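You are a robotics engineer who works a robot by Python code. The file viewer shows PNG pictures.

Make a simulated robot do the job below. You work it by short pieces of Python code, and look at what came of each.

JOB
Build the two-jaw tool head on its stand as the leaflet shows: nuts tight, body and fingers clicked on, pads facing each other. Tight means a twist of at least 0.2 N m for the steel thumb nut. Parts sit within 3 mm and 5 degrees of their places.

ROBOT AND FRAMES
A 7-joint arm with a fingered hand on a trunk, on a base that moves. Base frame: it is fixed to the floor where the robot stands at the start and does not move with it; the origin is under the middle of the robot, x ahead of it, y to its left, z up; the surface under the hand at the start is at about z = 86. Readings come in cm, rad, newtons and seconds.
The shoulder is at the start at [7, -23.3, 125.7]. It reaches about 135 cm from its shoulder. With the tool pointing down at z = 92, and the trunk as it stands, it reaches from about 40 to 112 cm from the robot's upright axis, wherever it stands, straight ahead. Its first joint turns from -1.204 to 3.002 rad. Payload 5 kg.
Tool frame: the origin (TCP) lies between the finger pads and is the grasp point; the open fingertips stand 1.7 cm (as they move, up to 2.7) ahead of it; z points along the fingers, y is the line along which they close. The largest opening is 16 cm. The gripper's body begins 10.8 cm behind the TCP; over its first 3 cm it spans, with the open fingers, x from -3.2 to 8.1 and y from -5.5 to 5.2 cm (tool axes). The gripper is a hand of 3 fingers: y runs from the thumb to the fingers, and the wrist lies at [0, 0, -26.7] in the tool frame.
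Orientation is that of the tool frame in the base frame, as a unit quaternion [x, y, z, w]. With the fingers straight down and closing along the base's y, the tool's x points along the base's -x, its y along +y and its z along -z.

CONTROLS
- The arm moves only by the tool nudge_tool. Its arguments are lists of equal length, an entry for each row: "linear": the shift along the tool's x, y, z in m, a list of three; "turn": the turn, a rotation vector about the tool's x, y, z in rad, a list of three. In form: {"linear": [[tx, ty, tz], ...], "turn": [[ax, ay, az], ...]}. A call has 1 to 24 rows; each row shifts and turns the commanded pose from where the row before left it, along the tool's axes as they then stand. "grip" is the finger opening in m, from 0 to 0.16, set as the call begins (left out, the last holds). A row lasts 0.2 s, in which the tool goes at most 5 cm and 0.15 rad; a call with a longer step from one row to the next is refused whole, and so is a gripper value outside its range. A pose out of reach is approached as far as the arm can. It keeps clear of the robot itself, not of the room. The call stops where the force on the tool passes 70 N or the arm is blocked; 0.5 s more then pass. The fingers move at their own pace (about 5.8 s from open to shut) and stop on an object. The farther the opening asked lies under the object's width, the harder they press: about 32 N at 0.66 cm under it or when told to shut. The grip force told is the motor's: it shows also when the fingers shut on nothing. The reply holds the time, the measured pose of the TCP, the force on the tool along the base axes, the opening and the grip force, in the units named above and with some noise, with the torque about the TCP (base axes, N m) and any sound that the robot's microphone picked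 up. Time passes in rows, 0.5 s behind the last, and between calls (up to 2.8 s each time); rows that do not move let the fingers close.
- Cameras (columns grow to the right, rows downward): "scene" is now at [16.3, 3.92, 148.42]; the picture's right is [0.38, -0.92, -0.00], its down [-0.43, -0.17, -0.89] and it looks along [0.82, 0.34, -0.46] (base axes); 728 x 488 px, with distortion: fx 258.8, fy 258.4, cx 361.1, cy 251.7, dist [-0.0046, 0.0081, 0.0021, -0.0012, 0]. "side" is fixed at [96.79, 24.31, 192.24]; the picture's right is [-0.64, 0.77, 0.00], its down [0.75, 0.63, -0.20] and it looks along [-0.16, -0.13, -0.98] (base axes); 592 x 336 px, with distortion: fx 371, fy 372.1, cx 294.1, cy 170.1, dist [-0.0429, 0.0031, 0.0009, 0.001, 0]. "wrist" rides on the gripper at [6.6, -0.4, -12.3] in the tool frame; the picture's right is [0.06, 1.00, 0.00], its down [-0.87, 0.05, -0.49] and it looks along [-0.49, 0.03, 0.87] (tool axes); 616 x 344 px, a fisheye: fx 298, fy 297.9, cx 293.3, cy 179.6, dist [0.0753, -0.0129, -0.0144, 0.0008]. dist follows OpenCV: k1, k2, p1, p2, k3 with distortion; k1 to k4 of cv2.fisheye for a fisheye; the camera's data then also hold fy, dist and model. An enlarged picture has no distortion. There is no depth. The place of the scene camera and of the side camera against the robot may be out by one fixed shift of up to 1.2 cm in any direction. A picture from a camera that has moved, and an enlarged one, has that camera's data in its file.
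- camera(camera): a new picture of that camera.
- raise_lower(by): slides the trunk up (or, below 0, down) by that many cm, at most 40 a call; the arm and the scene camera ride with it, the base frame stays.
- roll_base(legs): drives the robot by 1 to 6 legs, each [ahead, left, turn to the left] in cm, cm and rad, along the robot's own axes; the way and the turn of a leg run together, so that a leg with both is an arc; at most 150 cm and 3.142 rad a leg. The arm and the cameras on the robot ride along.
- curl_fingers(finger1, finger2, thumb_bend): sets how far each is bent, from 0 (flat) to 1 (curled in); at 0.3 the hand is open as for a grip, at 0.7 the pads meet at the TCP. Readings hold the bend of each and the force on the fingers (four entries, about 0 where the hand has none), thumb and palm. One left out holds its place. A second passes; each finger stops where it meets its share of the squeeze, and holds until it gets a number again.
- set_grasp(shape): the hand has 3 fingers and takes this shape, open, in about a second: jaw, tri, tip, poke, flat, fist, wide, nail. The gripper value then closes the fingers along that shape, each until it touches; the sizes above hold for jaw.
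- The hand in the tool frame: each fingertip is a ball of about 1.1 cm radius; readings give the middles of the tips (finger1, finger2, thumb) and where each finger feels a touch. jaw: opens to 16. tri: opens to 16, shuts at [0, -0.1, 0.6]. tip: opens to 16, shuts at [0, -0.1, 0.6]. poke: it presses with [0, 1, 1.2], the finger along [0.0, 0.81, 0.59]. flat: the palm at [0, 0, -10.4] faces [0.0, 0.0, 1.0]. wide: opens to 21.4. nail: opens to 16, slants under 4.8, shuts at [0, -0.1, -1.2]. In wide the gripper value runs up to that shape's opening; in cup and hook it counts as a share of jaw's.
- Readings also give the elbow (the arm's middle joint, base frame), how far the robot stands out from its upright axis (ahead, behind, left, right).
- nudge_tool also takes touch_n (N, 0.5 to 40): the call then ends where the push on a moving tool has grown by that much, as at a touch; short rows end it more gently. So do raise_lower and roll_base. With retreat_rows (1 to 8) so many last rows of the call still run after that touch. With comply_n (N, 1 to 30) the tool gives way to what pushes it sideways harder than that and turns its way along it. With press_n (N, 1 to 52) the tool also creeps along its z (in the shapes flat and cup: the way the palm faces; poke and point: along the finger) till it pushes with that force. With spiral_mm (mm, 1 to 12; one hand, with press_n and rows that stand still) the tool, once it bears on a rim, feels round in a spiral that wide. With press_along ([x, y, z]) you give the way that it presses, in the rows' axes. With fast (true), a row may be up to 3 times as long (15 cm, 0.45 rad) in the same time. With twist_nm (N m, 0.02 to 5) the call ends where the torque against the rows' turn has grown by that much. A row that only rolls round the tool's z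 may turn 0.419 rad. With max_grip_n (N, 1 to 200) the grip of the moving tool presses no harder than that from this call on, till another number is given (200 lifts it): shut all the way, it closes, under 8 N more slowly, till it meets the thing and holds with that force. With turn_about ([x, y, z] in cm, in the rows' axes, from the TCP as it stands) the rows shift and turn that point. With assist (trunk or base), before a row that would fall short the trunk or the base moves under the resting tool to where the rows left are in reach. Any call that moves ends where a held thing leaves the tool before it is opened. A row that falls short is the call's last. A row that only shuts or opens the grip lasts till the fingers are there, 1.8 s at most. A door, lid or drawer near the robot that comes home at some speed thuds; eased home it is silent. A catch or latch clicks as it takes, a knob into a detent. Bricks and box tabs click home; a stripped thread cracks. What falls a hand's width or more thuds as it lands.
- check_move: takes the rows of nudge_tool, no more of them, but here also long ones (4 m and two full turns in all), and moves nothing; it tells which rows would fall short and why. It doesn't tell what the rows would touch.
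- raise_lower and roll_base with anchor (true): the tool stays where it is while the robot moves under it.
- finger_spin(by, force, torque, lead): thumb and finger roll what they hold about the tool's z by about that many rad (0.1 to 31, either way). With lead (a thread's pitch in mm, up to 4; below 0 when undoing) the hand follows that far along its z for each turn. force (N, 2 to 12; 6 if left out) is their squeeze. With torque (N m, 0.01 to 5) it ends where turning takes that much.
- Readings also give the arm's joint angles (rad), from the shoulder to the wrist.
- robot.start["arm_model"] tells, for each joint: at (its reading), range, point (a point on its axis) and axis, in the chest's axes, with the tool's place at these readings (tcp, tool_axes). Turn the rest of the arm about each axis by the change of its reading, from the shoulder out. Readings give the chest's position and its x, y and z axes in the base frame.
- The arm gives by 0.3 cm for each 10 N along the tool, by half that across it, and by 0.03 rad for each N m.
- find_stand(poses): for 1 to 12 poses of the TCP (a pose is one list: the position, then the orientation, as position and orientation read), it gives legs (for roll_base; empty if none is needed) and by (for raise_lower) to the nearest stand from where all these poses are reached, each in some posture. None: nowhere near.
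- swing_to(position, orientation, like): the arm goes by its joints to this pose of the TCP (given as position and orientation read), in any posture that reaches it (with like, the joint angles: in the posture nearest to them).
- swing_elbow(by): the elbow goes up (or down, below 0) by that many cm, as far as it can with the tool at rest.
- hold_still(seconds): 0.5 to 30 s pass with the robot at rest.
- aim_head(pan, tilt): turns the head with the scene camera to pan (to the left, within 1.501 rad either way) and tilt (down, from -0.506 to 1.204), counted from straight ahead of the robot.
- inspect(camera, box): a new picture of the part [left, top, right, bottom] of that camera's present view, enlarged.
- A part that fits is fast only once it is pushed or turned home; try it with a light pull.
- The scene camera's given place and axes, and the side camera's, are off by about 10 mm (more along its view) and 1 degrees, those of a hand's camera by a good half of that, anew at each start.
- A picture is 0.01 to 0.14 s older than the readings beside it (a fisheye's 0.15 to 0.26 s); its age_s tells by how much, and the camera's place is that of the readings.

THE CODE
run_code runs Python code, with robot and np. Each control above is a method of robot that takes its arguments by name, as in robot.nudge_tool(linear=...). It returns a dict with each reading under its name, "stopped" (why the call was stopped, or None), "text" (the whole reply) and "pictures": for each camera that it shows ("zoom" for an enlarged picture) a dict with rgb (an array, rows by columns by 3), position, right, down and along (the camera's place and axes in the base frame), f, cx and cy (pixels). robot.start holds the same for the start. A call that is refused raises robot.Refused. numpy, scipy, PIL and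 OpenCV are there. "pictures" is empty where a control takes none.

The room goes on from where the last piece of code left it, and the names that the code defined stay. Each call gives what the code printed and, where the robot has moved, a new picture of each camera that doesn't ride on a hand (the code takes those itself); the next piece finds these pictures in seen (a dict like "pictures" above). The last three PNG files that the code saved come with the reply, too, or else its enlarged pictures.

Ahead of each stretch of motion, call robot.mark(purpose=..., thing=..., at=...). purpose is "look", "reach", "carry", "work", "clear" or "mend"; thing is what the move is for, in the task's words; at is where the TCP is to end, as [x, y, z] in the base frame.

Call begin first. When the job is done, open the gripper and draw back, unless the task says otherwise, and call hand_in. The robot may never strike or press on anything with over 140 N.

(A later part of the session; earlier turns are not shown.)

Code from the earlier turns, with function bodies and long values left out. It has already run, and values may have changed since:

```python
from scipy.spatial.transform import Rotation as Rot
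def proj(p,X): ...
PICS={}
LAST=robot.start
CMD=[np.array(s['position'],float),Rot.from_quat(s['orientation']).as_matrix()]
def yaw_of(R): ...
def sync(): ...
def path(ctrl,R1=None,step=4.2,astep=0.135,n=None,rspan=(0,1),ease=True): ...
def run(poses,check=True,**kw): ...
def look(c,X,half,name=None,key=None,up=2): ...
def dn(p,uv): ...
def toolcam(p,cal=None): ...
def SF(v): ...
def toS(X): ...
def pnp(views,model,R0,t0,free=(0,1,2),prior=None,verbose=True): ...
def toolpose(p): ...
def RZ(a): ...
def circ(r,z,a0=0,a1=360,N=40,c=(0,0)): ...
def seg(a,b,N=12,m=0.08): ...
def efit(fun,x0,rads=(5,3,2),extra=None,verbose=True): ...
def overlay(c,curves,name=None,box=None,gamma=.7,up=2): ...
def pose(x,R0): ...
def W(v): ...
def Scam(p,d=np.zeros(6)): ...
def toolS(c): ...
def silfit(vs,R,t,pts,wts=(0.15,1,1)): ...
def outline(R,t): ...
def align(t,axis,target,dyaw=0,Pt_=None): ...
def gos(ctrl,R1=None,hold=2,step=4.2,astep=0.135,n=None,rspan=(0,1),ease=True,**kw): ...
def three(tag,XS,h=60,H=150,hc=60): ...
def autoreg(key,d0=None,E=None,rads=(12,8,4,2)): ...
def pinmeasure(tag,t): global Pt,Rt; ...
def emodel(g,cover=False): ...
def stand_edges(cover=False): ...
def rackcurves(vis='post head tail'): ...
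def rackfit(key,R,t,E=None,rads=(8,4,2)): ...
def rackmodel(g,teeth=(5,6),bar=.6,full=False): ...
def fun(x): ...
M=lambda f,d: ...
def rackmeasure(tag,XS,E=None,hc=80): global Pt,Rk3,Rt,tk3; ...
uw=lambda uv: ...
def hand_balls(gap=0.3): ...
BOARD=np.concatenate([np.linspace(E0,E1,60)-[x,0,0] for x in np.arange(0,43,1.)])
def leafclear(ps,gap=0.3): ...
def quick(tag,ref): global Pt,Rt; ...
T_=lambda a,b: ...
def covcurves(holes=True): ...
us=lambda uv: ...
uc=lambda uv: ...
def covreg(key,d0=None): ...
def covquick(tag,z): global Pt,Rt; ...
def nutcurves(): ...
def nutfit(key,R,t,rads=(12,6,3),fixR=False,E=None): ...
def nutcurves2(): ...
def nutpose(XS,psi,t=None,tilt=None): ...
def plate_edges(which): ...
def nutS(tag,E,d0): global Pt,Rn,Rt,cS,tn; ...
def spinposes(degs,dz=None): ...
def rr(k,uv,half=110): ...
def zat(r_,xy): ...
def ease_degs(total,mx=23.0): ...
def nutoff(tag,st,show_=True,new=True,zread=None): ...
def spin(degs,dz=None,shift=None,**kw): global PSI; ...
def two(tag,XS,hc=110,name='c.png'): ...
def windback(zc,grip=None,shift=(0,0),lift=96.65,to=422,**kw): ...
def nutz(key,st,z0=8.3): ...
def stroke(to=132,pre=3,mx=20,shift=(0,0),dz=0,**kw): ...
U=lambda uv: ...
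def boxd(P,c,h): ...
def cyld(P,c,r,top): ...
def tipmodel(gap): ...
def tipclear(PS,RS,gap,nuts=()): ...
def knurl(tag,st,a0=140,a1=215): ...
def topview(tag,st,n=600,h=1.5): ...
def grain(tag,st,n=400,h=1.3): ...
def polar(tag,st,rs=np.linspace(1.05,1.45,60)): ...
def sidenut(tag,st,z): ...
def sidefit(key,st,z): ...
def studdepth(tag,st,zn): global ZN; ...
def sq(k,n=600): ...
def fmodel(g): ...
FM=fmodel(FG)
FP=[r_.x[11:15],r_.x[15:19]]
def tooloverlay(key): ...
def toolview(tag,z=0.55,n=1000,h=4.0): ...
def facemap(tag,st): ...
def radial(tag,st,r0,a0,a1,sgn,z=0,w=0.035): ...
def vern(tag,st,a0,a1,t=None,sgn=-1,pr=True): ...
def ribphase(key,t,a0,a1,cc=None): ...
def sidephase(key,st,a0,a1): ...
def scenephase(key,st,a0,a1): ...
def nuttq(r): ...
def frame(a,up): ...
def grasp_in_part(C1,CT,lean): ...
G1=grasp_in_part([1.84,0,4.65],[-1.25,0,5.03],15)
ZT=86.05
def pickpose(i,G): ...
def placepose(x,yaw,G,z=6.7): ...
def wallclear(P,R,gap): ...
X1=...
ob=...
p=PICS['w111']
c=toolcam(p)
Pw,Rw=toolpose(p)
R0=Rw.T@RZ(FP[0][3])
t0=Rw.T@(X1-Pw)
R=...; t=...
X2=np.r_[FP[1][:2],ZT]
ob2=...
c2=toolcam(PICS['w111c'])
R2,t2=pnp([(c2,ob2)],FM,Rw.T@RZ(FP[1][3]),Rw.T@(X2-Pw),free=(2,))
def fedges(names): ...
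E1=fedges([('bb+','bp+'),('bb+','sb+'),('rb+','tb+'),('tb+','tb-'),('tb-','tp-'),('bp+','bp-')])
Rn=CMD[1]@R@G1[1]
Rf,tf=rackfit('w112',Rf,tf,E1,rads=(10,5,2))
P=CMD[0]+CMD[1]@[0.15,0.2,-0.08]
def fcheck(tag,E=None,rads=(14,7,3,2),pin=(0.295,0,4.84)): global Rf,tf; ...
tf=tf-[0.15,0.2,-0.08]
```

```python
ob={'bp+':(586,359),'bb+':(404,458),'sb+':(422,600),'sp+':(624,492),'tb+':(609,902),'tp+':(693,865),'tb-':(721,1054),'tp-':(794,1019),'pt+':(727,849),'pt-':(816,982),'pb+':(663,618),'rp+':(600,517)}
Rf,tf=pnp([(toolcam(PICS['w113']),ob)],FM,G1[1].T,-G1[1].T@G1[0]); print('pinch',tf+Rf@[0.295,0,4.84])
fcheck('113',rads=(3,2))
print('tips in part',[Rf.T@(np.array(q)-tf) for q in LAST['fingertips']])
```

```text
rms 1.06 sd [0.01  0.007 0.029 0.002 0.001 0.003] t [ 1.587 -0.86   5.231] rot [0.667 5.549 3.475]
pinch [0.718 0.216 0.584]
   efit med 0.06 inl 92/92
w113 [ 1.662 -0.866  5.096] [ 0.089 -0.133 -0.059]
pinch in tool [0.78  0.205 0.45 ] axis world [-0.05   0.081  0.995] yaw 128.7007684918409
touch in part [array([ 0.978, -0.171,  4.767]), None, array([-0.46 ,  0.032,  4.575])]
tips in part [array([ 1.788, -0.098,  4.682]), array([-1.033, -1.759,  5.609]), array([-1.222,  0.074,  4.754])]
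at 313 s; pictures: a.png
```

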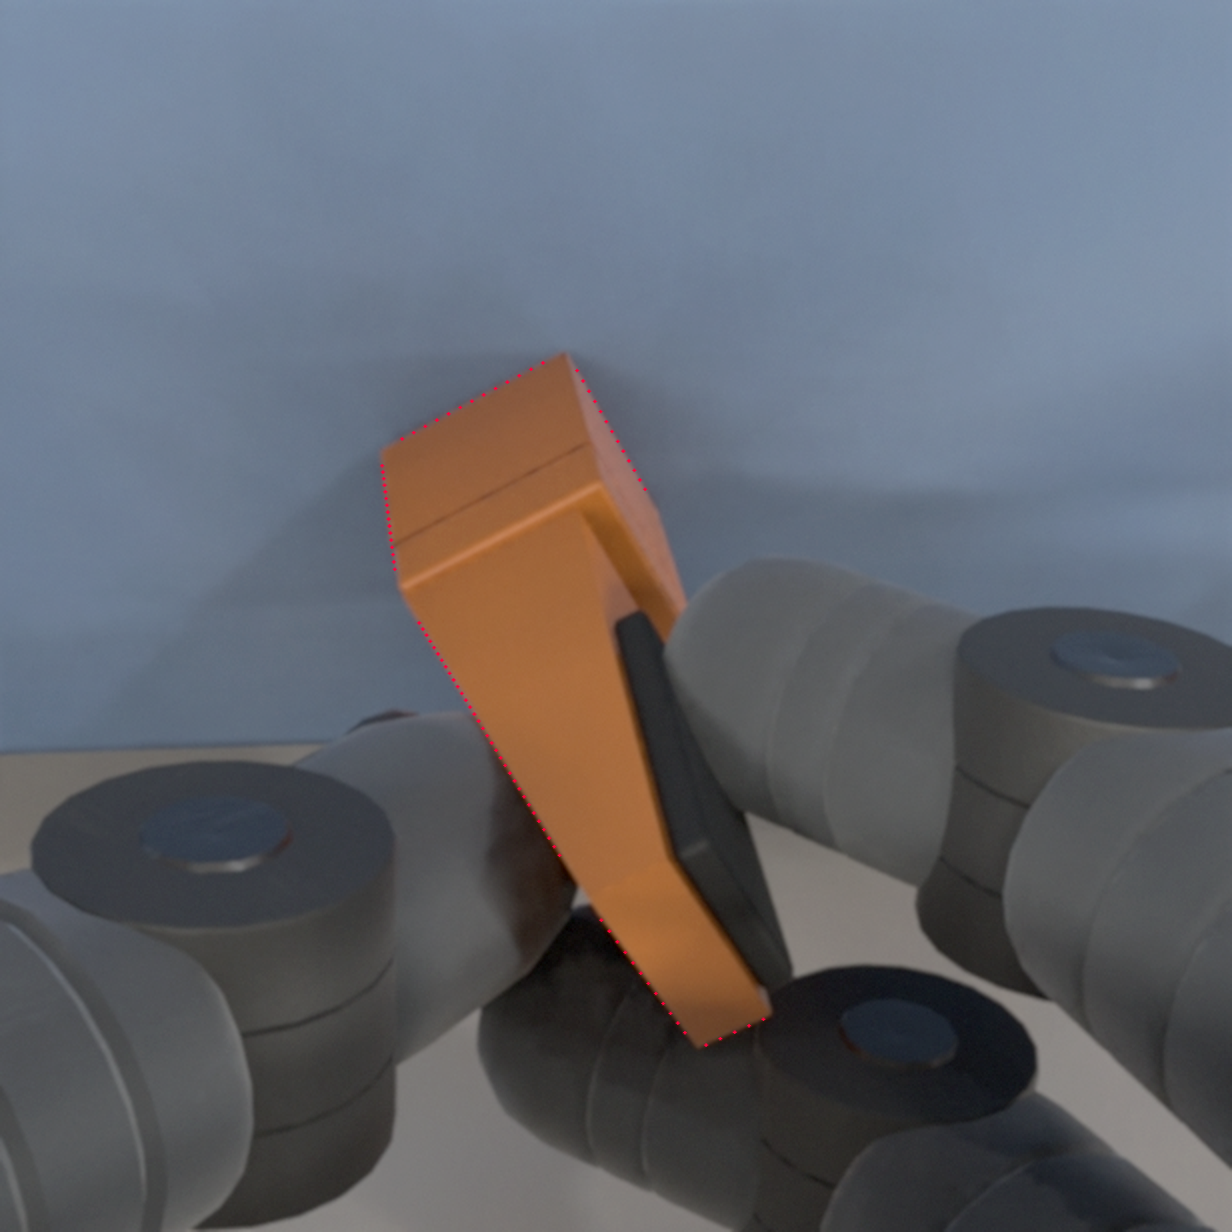

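```python
def target_pose(x,yaw,z):
    R=RZ(yaw)@Rf.T; return W([x,0.03,z])-R@tf,R
PT,RT=target_pose(-3.72,281.9,6.7); print(PT,yaw_of(RT),RT[:,2],leafclear([(PT,RT),(PT+[0,0,3],RT)],2.4))
robot.mark(purpose='carry',thing='first orange finger',at=PT.tolist())
P=CMD[0]
r=run([(P+d,CMD[1]) for d in ([0,0,0.4],[-0.05,0,1.1],[-0.2,-0.1,1.8],[-0.2,-0.1,1.8])])
fcheck('114',rads=(6,3,2))
```

```text
[71.802 -6.301 98.825] 339.7028218371439 [-0.258 -0.09  -0.962] 1.0540789001204276
time: 314.1 | wrist_force: [0.2, -0.3, -0.8] | torque: [0.03, 0.0, -0.01] | finger_gap: 0.4 | gripper_force: 15.7 | finger forces: [10.7, 0.0, 0.1, 0.0, 11.0, 0.0] | fingertips: [[1.51, 1.5, 0.68], [-1.53, 0.07, 0.14], [0.07, -1.14, 0.46]] | touch: [[1.07, 0.97, 0.72], -, [0.36, -0.54, 0.62]] | joint angles: [1.866, 0.36, -2.079, 1.316, -1.068, 0.157, 1.196] | joints allow a turn about the tool's z of: [1.92, -4.363]
  pos [105.75  25.63  93.31] yaw 187.72 zax [ 0.238  0.117 -0.964] | pos-cmd [ 0.305 -0.322 -0.162] rot-cmd(deg) [ 0.117 -0.084 -0.556]
   efit med 0.07 inl 92/92
w114 [ 1.643 -0.875  5.151] [0.16  0.015 0.043]
pinch in tool [0.751 0.204 0.508] axis world [-0.049  0.084  0.995] yaw 128.75707686397516
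touch in part [array([ 1.122, -0.173,  4.698]), None, array([-0.539,  0.014,  4.69 ])]
at 314 s; pictures: scene, side, a.png
```

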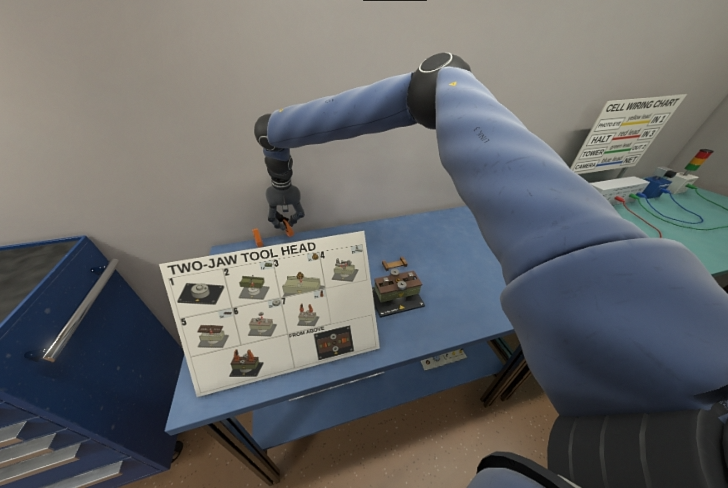

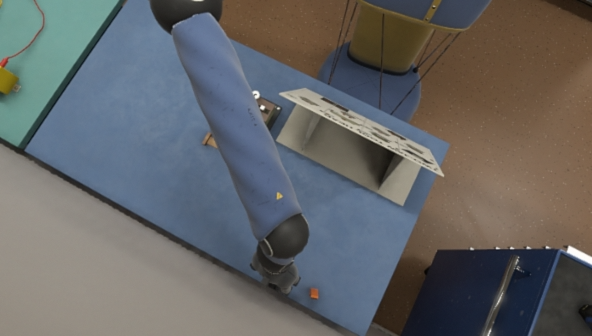

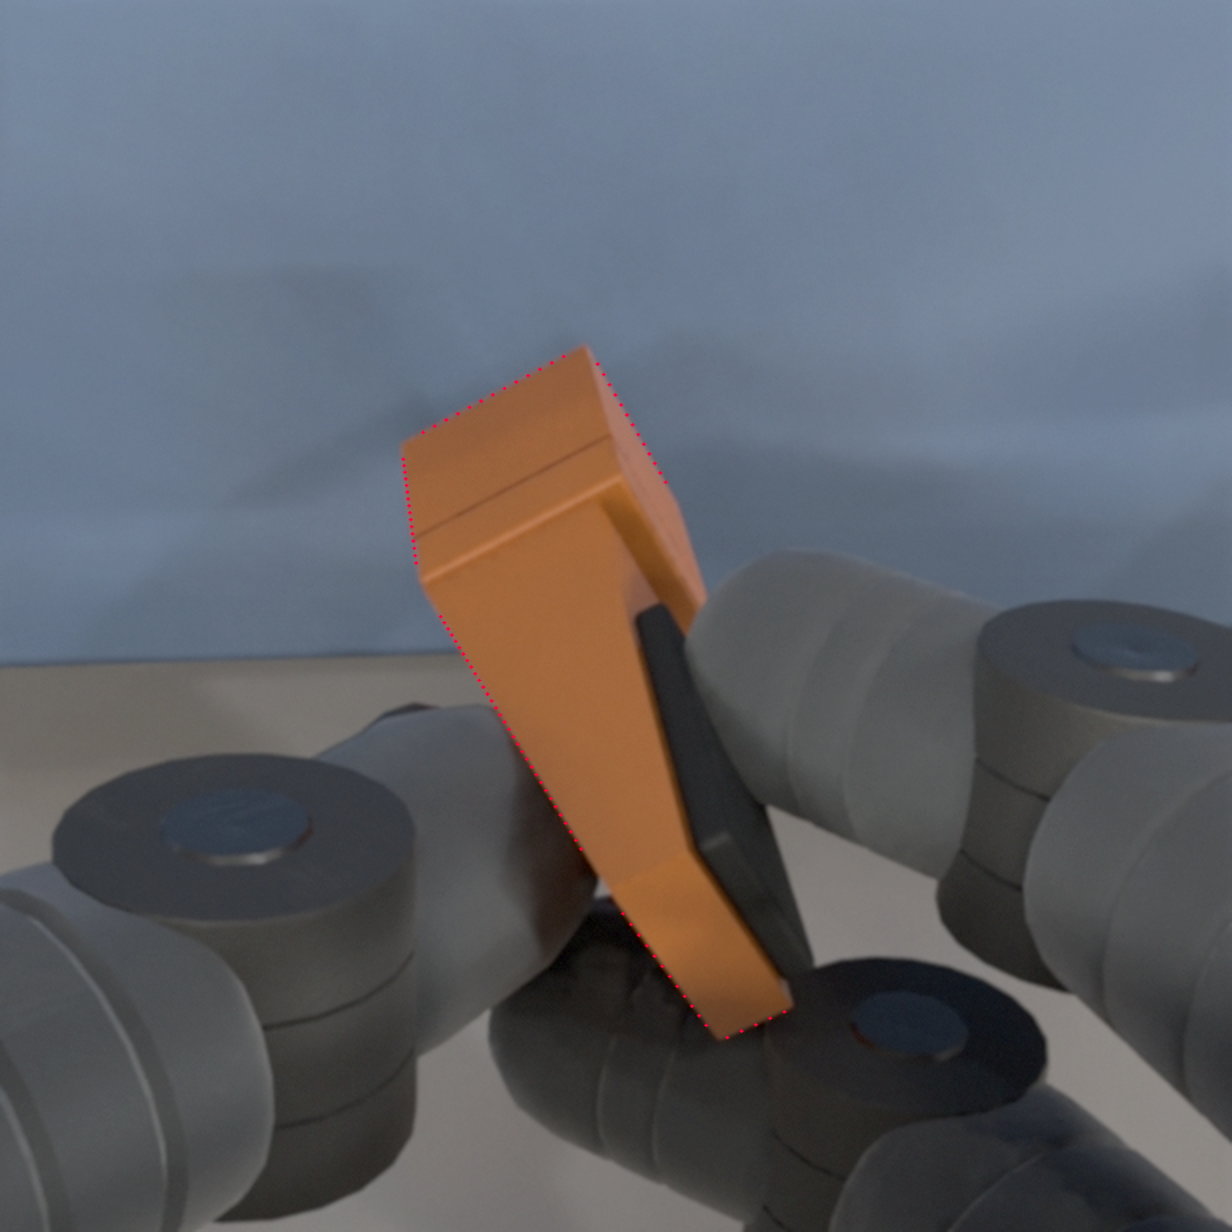

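```python
PH,RH=target_pose(-3.5,281.9,9.3)
for P_,R_ in ((PT,RT),(PH,RH)):
    print([(c_,round(np.min(np.linalg.norm(BOARD-toS(P_+R_@np.array(c_)),axis=1))-r_,2),toS(P_+R_@np.array(c_)).round(1)) for c_,r_ in hand_balls(2.4) if np.min(np.linalg.norm(BOARD-toS(P_+R_@np.array(c_)),axis=1))-r_<3.5])
print(BOARD.shape,BOARD[BOARD[:,2].argmax()],BOARD[:,0].max())
ps=path([CMD[0]+[-3,-1.5,6],W([-12,24,16.5]),W([-1.5,10,16.5]),PH+SF([0.6,2,1.8]),PH],RH,step=3.6,rspan=(0.1,0.8))
print(len(ps))
for p_ in ps: print(toS(p_[0]).round(1),round(yaw_of(p_[1])),round(leafclear([p_],0.5),1),round(wallclear(*p_,0.5),1),(p_[1]@Rf)[:,2].round(2))
```

```text
[([1, -2.7, -13], np.float64(3.36), array([-6.2,  5.3, 23.9])), ([-1, -2.7, -13], np.float64(1.38), array([-7.3,  3.6, 24.4])), ([-1, 0, -13], np.float64(2.4), array([-5. ,  2.3, 24.8])), ([-4.5, 0, -11.5], np.float64(1.05), array([-6.8, -1. , 24.1]))]
[([0, -4.5, -9.5], np.float64(3.31), array([-8. ,  4.5, 23.1])), ([1, -2.7, -13], np.float64(3.3), array([-6. ,  5.4, 26.6])), ([-1, -2.7, -13], np.float64(1.48), array([-7.1,  3.7, 27. ])), ([-1, 0, -13], np.float64(2.77), array([-4.8,  2.4, 27.5])), ([-4.5, 0, -11.5], np.float64(1.65), array([-6.5, -0.9, 26.8]))]
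(2580, 3) [-9.979  0.515 25.873] -9.9
26
[-28.4  38.5   8. ] 188 26.5 2.7 [-0.05  0.09  1.  ]
[-27.4  36.9  10.1] 188 24.5 4.3 [-0.05  0.09  1.  ]
[-26.2  35.4  11.6] 194 22.9 5.5 [-0.05  0.08  1.  ]
[-25.   34.3  12.5] 201 22.0 6.5 [-0.06  0.08  1.  ]
[-23.8  33.1  13.2] 209 21.2 7.5 [-0.06  0.07  1.  ]
[-22.4  32.   13.8] 217 20.7 8.6 [-0.06  0.06  1.  ]
[-21.   30.8  14.3] 224 20.4 9.4 [-0.06  0.06  1.  ]
[-19.6  29.7  14.7] 232 20.2 9.7 [-0.06  0.05  1.  ]
[-18.1  28.6  15. ] 239 20.2 10.1 [-0.06  0.05  1.  ]
[-16.7  27.4  15.3] 247 20.2 10.6 [-0.06  0.04  1.  ]
[-15.3  26.2  15.6] 255 19.0 11.3 [-0.06  0.03  1.  ]
[-13.9  24.9  15.8] 262 17.8 12.0 [-0.06  0.03  1.  ]
[-12.6  23.7  16. ] 270 16.7 13.0 [-0.05  0.02  1.  ]
[-11.3  22.3  16.2] 277 15.7 14.0 [-0.05  0.01  1.  ]
[-10.   20.9  16.3] 285 14.3 15.0 [-0.05  0.01  1.  ]
[-8.8 19.5 16.4] 293 13.1 15.6 [-0.04  0.01  1.  ]
[-7.6 18.1 16.5] 300 12.2 16.3 [-0.03  0.    1.  ]
[-6.4 16.6 16.5] 308 11.6 17.1 [-0.03  0.    1.  ]
[-5.4 15.1 16.5] 315 11.2 18.2 [-0.02 -0.    1.  ]
[-4.4 13.5 16.5] 323 11.1 19.3 [-0.01 -0.    1.  ]
[-3.5 11.8 16.5] 330 9.8 20.7 [-0.01 -0.    1.  ]
[-2.8 10.1 16.5] 338 8.2 22.3 [-0. -0.  1.]
[-2.2  6.9 16.5] 340 6.0 25.4 [-0. -0.  1.]
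[-2.8  3.4 16.4] 340 3.4 28.9 [-0. -0.  1.]
[-3.5  0.8 15.5] 340 1.9 31.6 [-0. -0.  1.]
[-3.8 -0.4 14.8] 340 1.5 32.7 [-0. -0.  1.]
at 314 s; pictures: none, as the robot has not moved
```

```python
sync()
ps=path([CMD[0]+[-3,-1.5,6],W([-12,24,16.5]),W([-1.5,10,16.5]),PH+SF([0.6,2,1.8]),PH],RH,step=3.6,astep=0.146,rspan=(0.04,0.87))
print(len(ps),leafclear(ps,0.5),min(wallclear(*p_,0.5) for p_ in ps),np.array([toS(P_+R_@tf) for P_,R_ in ps[-5:]]))
assert len(ps)<=23 and leafclear(ps,0.5)>1.3
r=run((ps+[ps[-1]]*2)[:24])
fcheck('115',rads=(6,3,2))
look('wrist',W([-1,0,5]),160,'b.png','w115b'); two('115',[-3,0,9],hc=120)
```

```text
23 1.4765975400206832 2.445266707292208 [[-2.098  9.246 11.06 ]
 [-1.946  6.923 11.068]
 [-2.574  3.743 10.901]
 [-3.189  1.149 10.077]
 [-3.5    0.03   9.3  ]]
time: 319.4 | wrist_force: [0.9, 0.8, -0.9] | torque: [0.03, -0.02, -0.01] | finger_gap: 0.39 | gripper_force: 15.8 | finger forces: [11.0, 0.1, 0.0, 0.0, 11.5, 0.0] | fingertips: [[1.51, 1.5, 0.68], [-1.53, 0.07, 0.14], [0.13, -1.34, 0.43]] | touch: [[1.15, 0.83, 0.65], -, [0.49, -0.58, 0.59]] | joint angles: [2.347, 0.761, -2.393, 2.11, -1.222, 0.597, -1.311] | joints allow a turn about the tool's z of: [4.363, -1.571]
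  pos [ 71.99  -6.68 101.56] yaw 339.68 zax [-0.261 -0.094 -0.961] | pos-cmd [ 0.099 -0.159  0.084] rot-cmd(deg) [-0.234  0.053  0.095]
   efit med 0.20 inl 89/92
w115 [ 1.73  -0.828  5.163] [ 0.284 -1.711  0.251]
pinch in tool [0.742 0.14  0.515] axis world [-0.011  0.031  0.999] yaw 282.2954545692987
touch in part [array([ 1.097, -0.045,  4.716]), None, array([-0.451,  0.129,  4.721])]
at 319 s; pictures: scene, side, a.png, b.png, c.png
```

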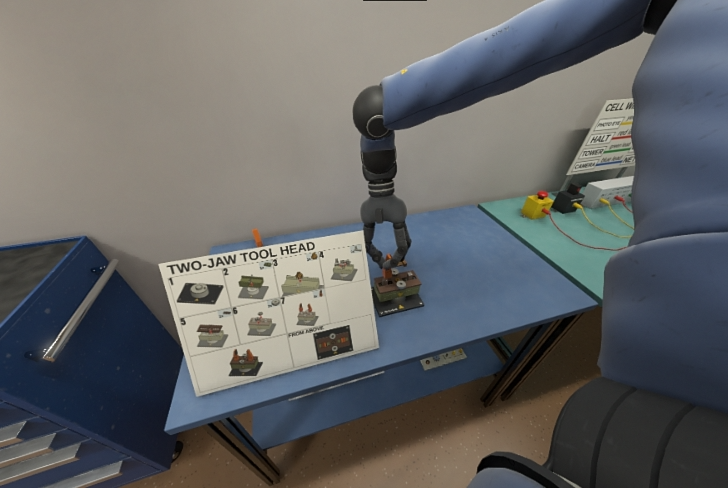

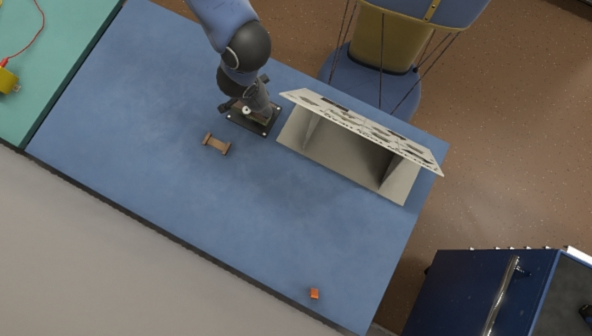

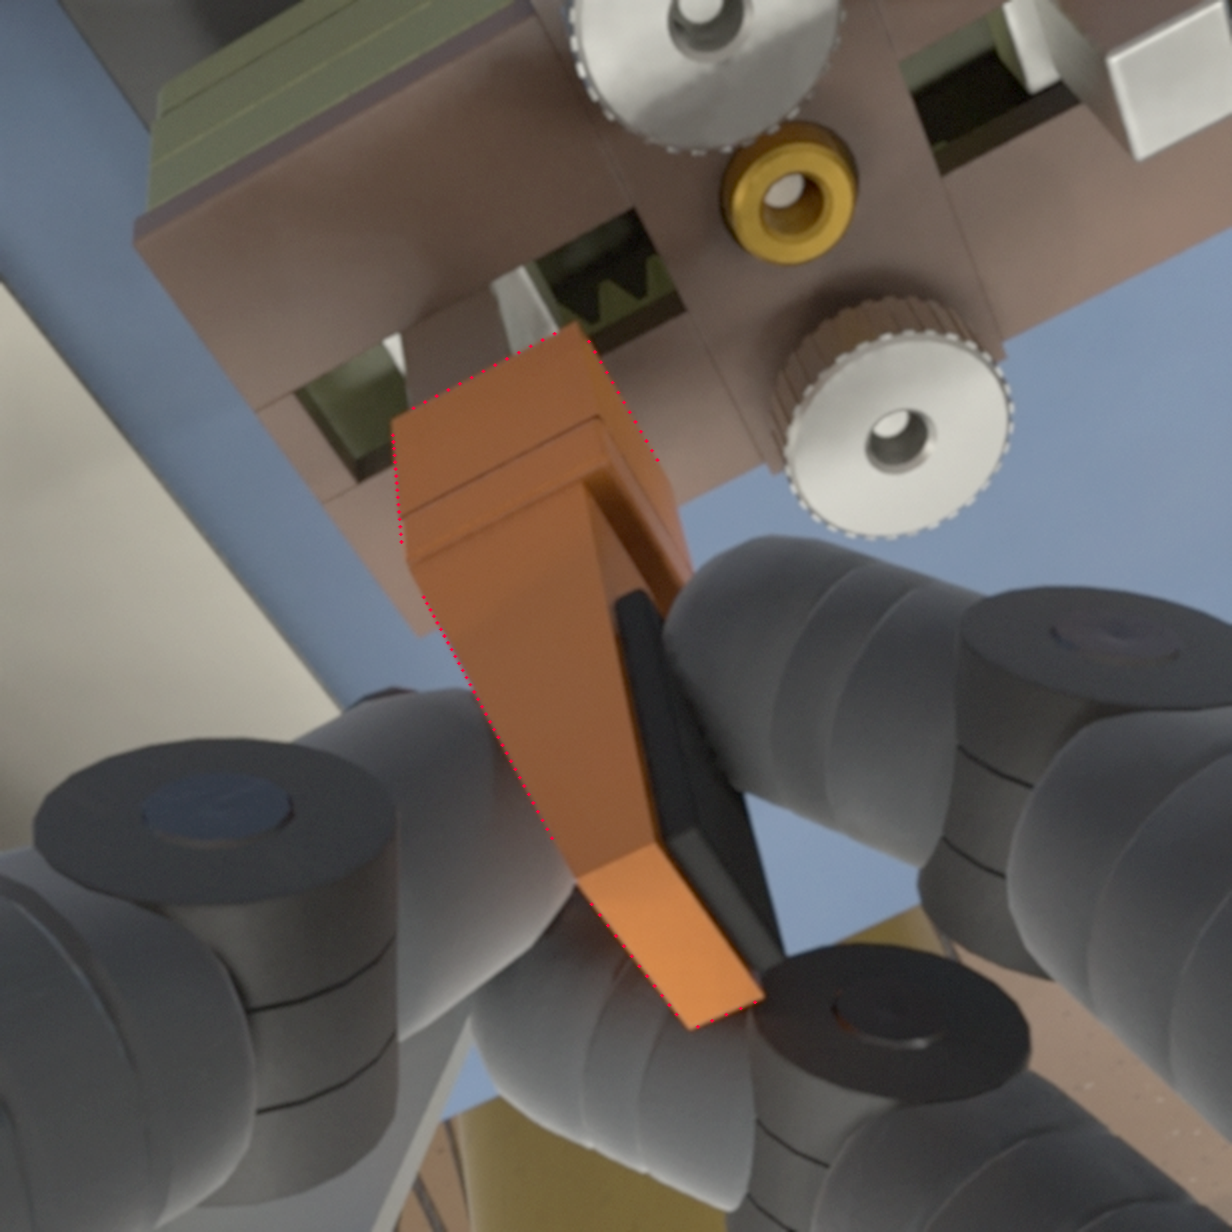

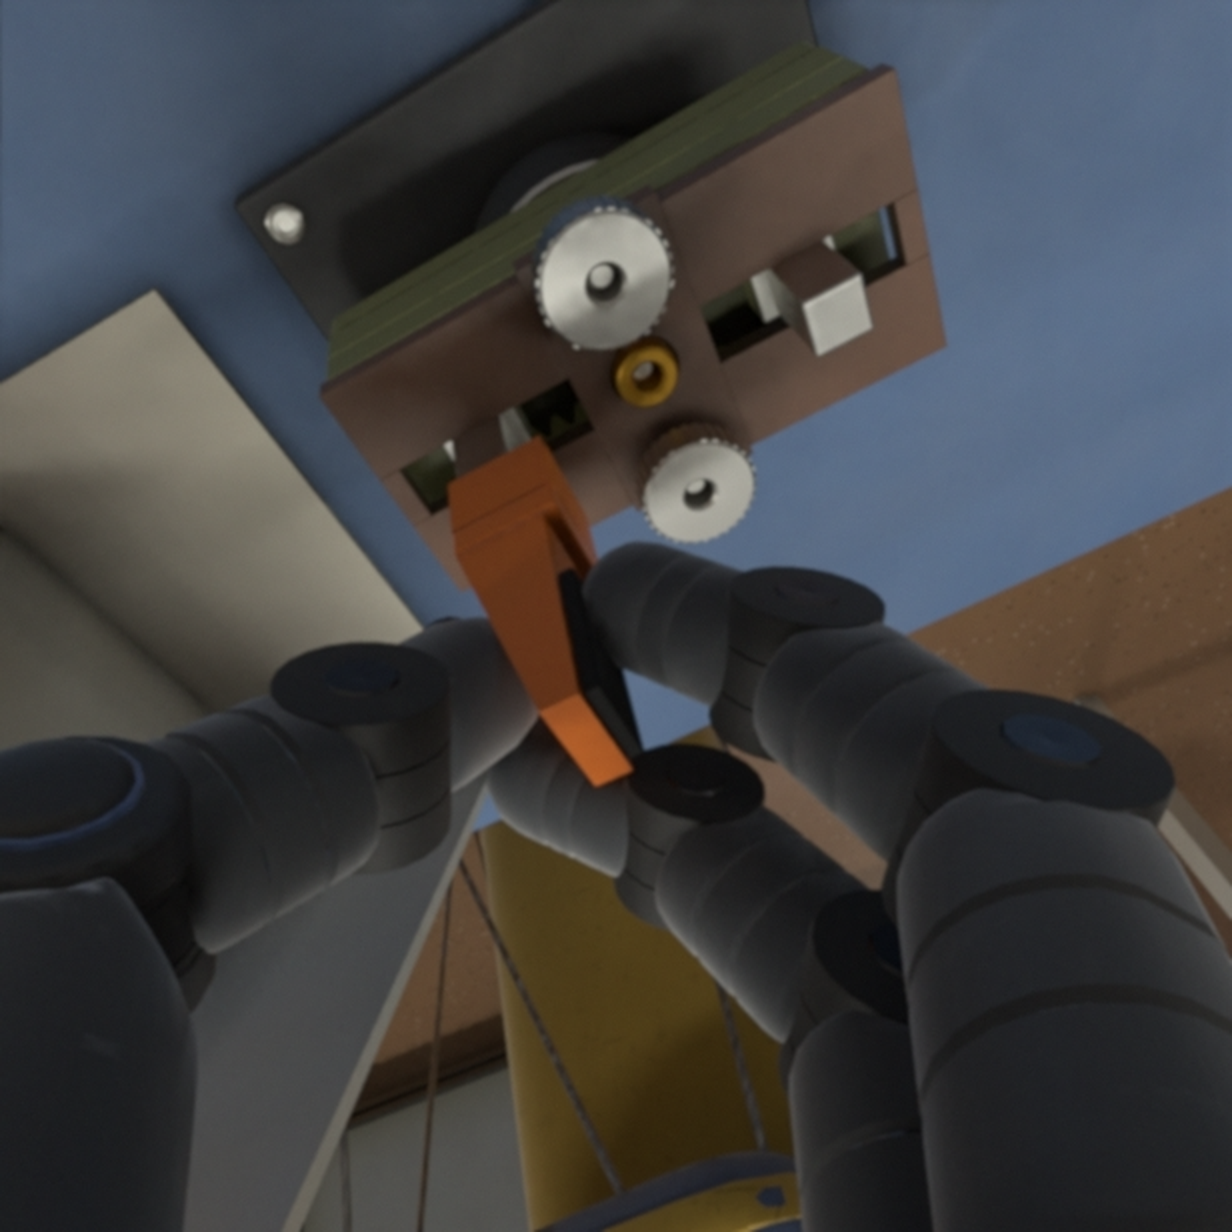

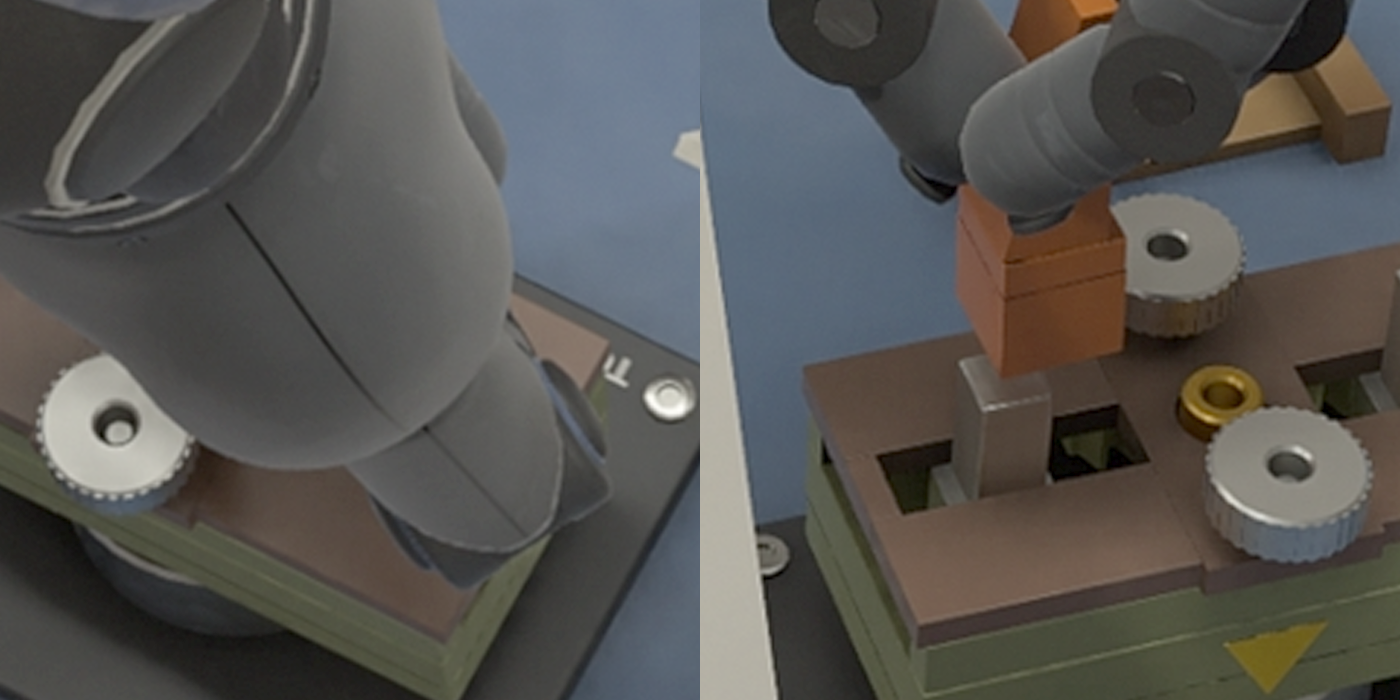

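```python
def box_edges(c,hx,hy,z0,z1,which):
    P={'FL':(-hx,-hy),'FR':(hx,-hy),'BR':(hx,hy),'BL':(-hx,hy)}; o=[]
    for w in which:
        if len(w)==2: o.append(seg(np.r_[np.add(c,P[w]),z0],np.r_[np.add(c,P[w]),z1],10,0.12))
        else: o.append(seg(np.r_[np.add(c,P[w[:2]]),z1],np.r_[np.add(c,P[w[2:]]),z1],10,0.15))
    return o
def rings(): return [circ(0.398,0,0,360,32)+[0.02,s*2.545,7.96] for s in (1,-1)]
ALLB=['FL','FR','BR','BL','FLFR','FRBR','BRBL','BLFL']
ASM=rings()+[circ(0.64,0,0,360,32)+[0.02,0.02,7.0]]+box_edges([0.01,0],6.17,2.88,6.3,6.6,ALLB[4:])+box_edges([-3.73,0.05],.575,.575,6.6,8.47,ALLB)+box_edges([3.68,0.01],.575,.575,6.6,8.47,ALLB)
EB=fedges([('bb+','bp+'),('bb-','bp-'),('bb+','bb-'),('bp+','bp-'),('bb+','sb+'),('bb-','sb-'),('bp+','sp+'),('bp-','sp-')])
look('wrist',W([-1.5,0,7.5]),80,None,'w116'); look('scene',W([-1,0,8]),60,None,'c116')
cw=Scam(PICS['w116']); PS,RS=toolS(cw); tS,RfS=PS+RS@tf,RS@Rf; print(tS,RfS)
overlay(cw,ASM+[X@RfS.T+tS for X in EB],'a.png')
cs=Scam(PICS['c116']); u,v=proj(cs,[-1,0,8])[0]; print(cs['rgb'].shape,u,v)
overlay(cs,ASM+[X@RfS.T+tS for X in EB],'b.png',up=4,box=[int(4*u-650),int(4*v-500),int(4*u+750),int(4*v+500)]);
```

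```text
[-3.249  0.144  9.363] [[ 0.999 -0.007 -0.032]
 [ 0.006  1.    -0.005]
 [ 0.032  0.004  0.999]]
(485, 728, 3) 363.6336614636191 271.3755689899449
at 319 s; pictures: a.png, b.png
```

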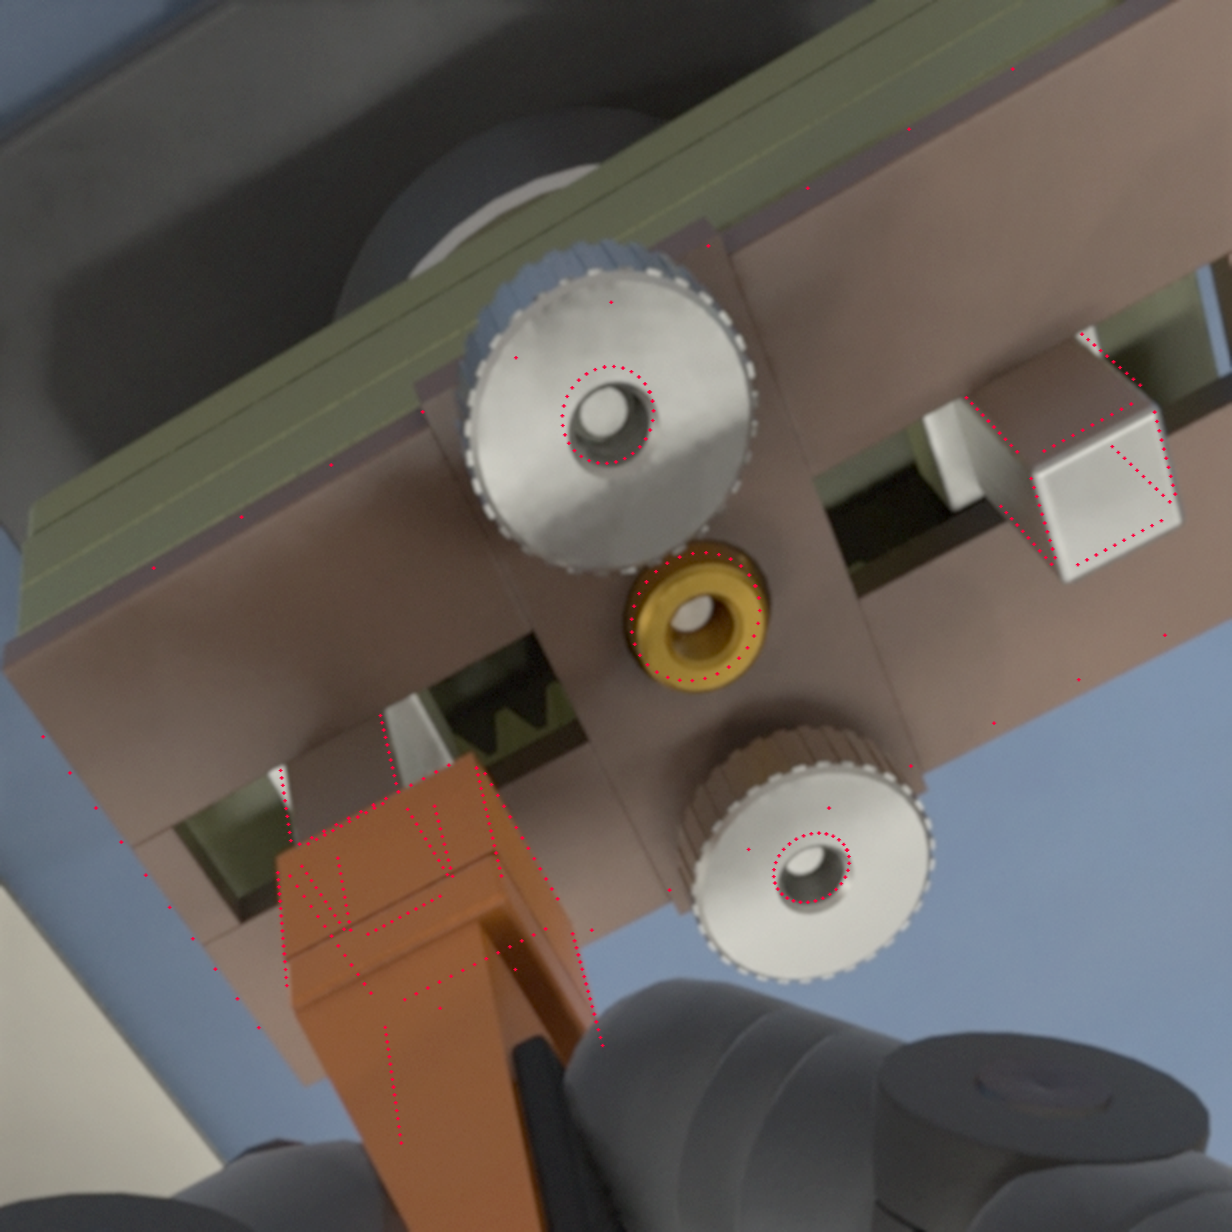

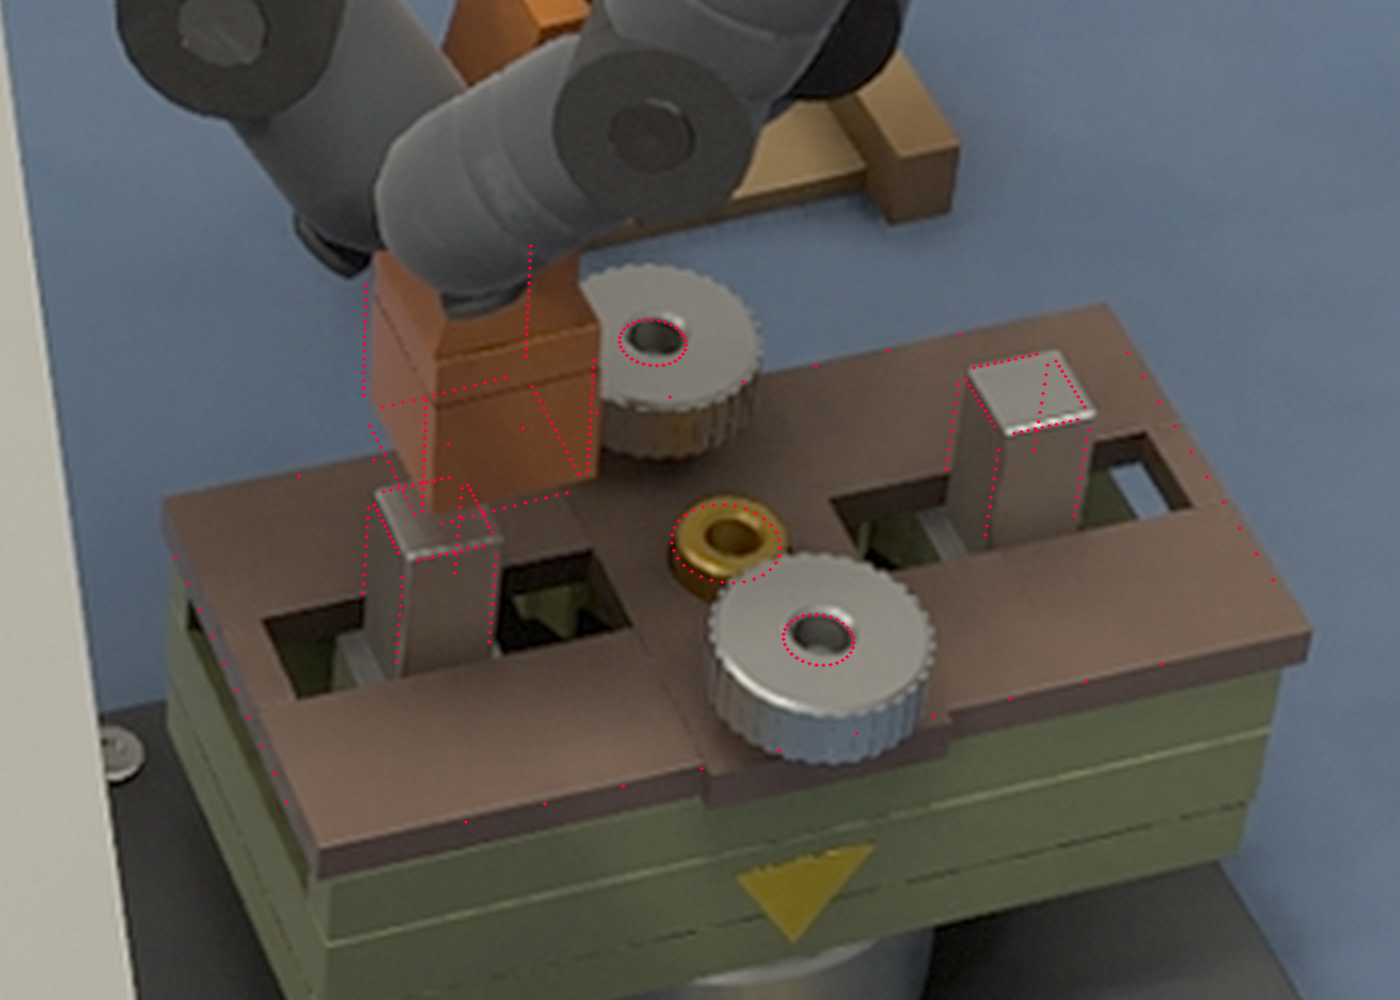

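```python
def coverE(which,cx=0.01,cy=0,hx=6.17,hy=2.88):
    D={'L':((-hx,-hy),(-hx,hy)),'R':((hx,-hy),(hx,hy)),'FL':((-hx,-hy),(-2,-hy)),'FR':((2.2,-hy),(hx,-hy)),'BL':((-hx,hy),(-2,hy)),'BL2':((-hx,hy),(-3.6,hy)),'BR':((2.2,hy),(hx,hy)),'FR2':((2,-hy),(5,-hy)),'BR2':((2,hy),(5,hy))}
    return [seg(np.r_[D[w][0],6.6]+[cx,cy,0],np.r_[D[w][1],6.6]+[cx,cy,0],14,0.08) for w in which]
def jointfit(views,t0,R0,x0=None,rads=(6,3,2),sig=0.3):
    """views: list of (key, fun(x)->static curves, finger edges)"""
    def cv(x):
        R_,t_=pose(x[:6],R0); o=[]
        for k,st,E in views:
            d={'wrist':x[6:12],'scene':np.r_[x[12:15],0,0,0],'side':np.r_[x[23:26],0,0,0]}[PICS[k]['cam']]
            o.append((Scam(PICS[k],d),st(x)+[X@R_.T+t_ for X in E]))
        return o
    pri=np.r_[np.zeros(9),-3.73,0.05,8.47,3.68,0.01,8.47,0.575,0,0,0,0]; sd=np.r_[[0.2]*3,[0.004]*3,[0.15]*3,0.05,0.03,0.05,0.05,0.03,0.05,0.01,0.02,[0.1]*3]
    x=np.r_[t0,0,0,0,pri if x0 is None else x0[6:]]
    x=efit(cv,x,rads=rads,extra=lambda x:np.tile((x[6:]-pri)/sd*sig,3))
    R_,t_=pose(x[:6],R0); print('finger base',t_,'axis',R_[:,2],'yaw',yaw_of(R_)); print(' wrist',x[6:9],np.degrees(x[9:12]),'scene',x[12:15],'postL',x[15:18],'postR',x[18:21],x[21:])
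    return x,t_,R_,cv(x)
pL=lambda x,w,z0=6.75,z1=None:box_edges(x[15:17],x[21],x[21],z0,z1 or x[17],w)
pR=lambda x,w,z0=6.75,z1=None:box_edges(x[18:20],x[21],x[21],z0,z1 or x[20],w)
ES1=fedges([('bb-','bp-'),('bb+','bb-'),('bb+','sb+'),('bb-','sb-'),('bp-','sp-')])
E1b=E1+fedges([('tb+','tp+')])
def V1(tag,ztop=7.7,top=True):
    return [('w'+tag+'a',lambda x:rings()+coverE(['L','FR2'])+(pL(x,['BR','BL'],6.7,ztop) if ztop>6.9 else [])+pR(x,['BRBL','BLFL','FLFR','FRBR','BR','FL']),[]),('w'+tag,lambda x:[],E1b),
            ('c'+tag,lambda x:rings()+coverE(['R','BR','BL2','FL','FR'])+pL(x,['FL','FR','BL']+(['FLFR','BLFL'] if top else []))+pR(x,['FL','FR','BL','BRBL','BLFL','FLFR','FRBR']),ES1)]
PICS['w115a']=PICS['w116']; PICS['c115']=PICS['c116']
xj,tS,RfS,cvs=jointfit(V1('115'),tS,RfS,rads=(7,4,2,2))
def showfit(cvs,X=[-1,0,8]):
    overlay(cvs[0][0],cvs[0][1]+cvs[1][1],'a.png'); cs=cvs[2][0]; u,v=proj(cs,X)[0]; overlay(cs,cvs[2][1],'b.png',up=4,box=[int(4*u-650),int(4*v-550),int(4*u+750),int(4*v+450)])
showfit(cvs)
```

```text
efit med 0.31 inl 560/657
finger base [-3.213  0.249  9.353] axis [-0.016  0.005  1.   ] yaw 0.6419774528198292
 wrist [ 0.298  0.159 -0.068] [-0.131  0.979  0.067] scene [-0.083  0.001 -0.057] postL [-3.721  0.057  8.378] postR [3.699 0.031 8.386] [0.576 0.    0.    0.    0.   ]
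at 319 s; pictures: a.png, b.png
```

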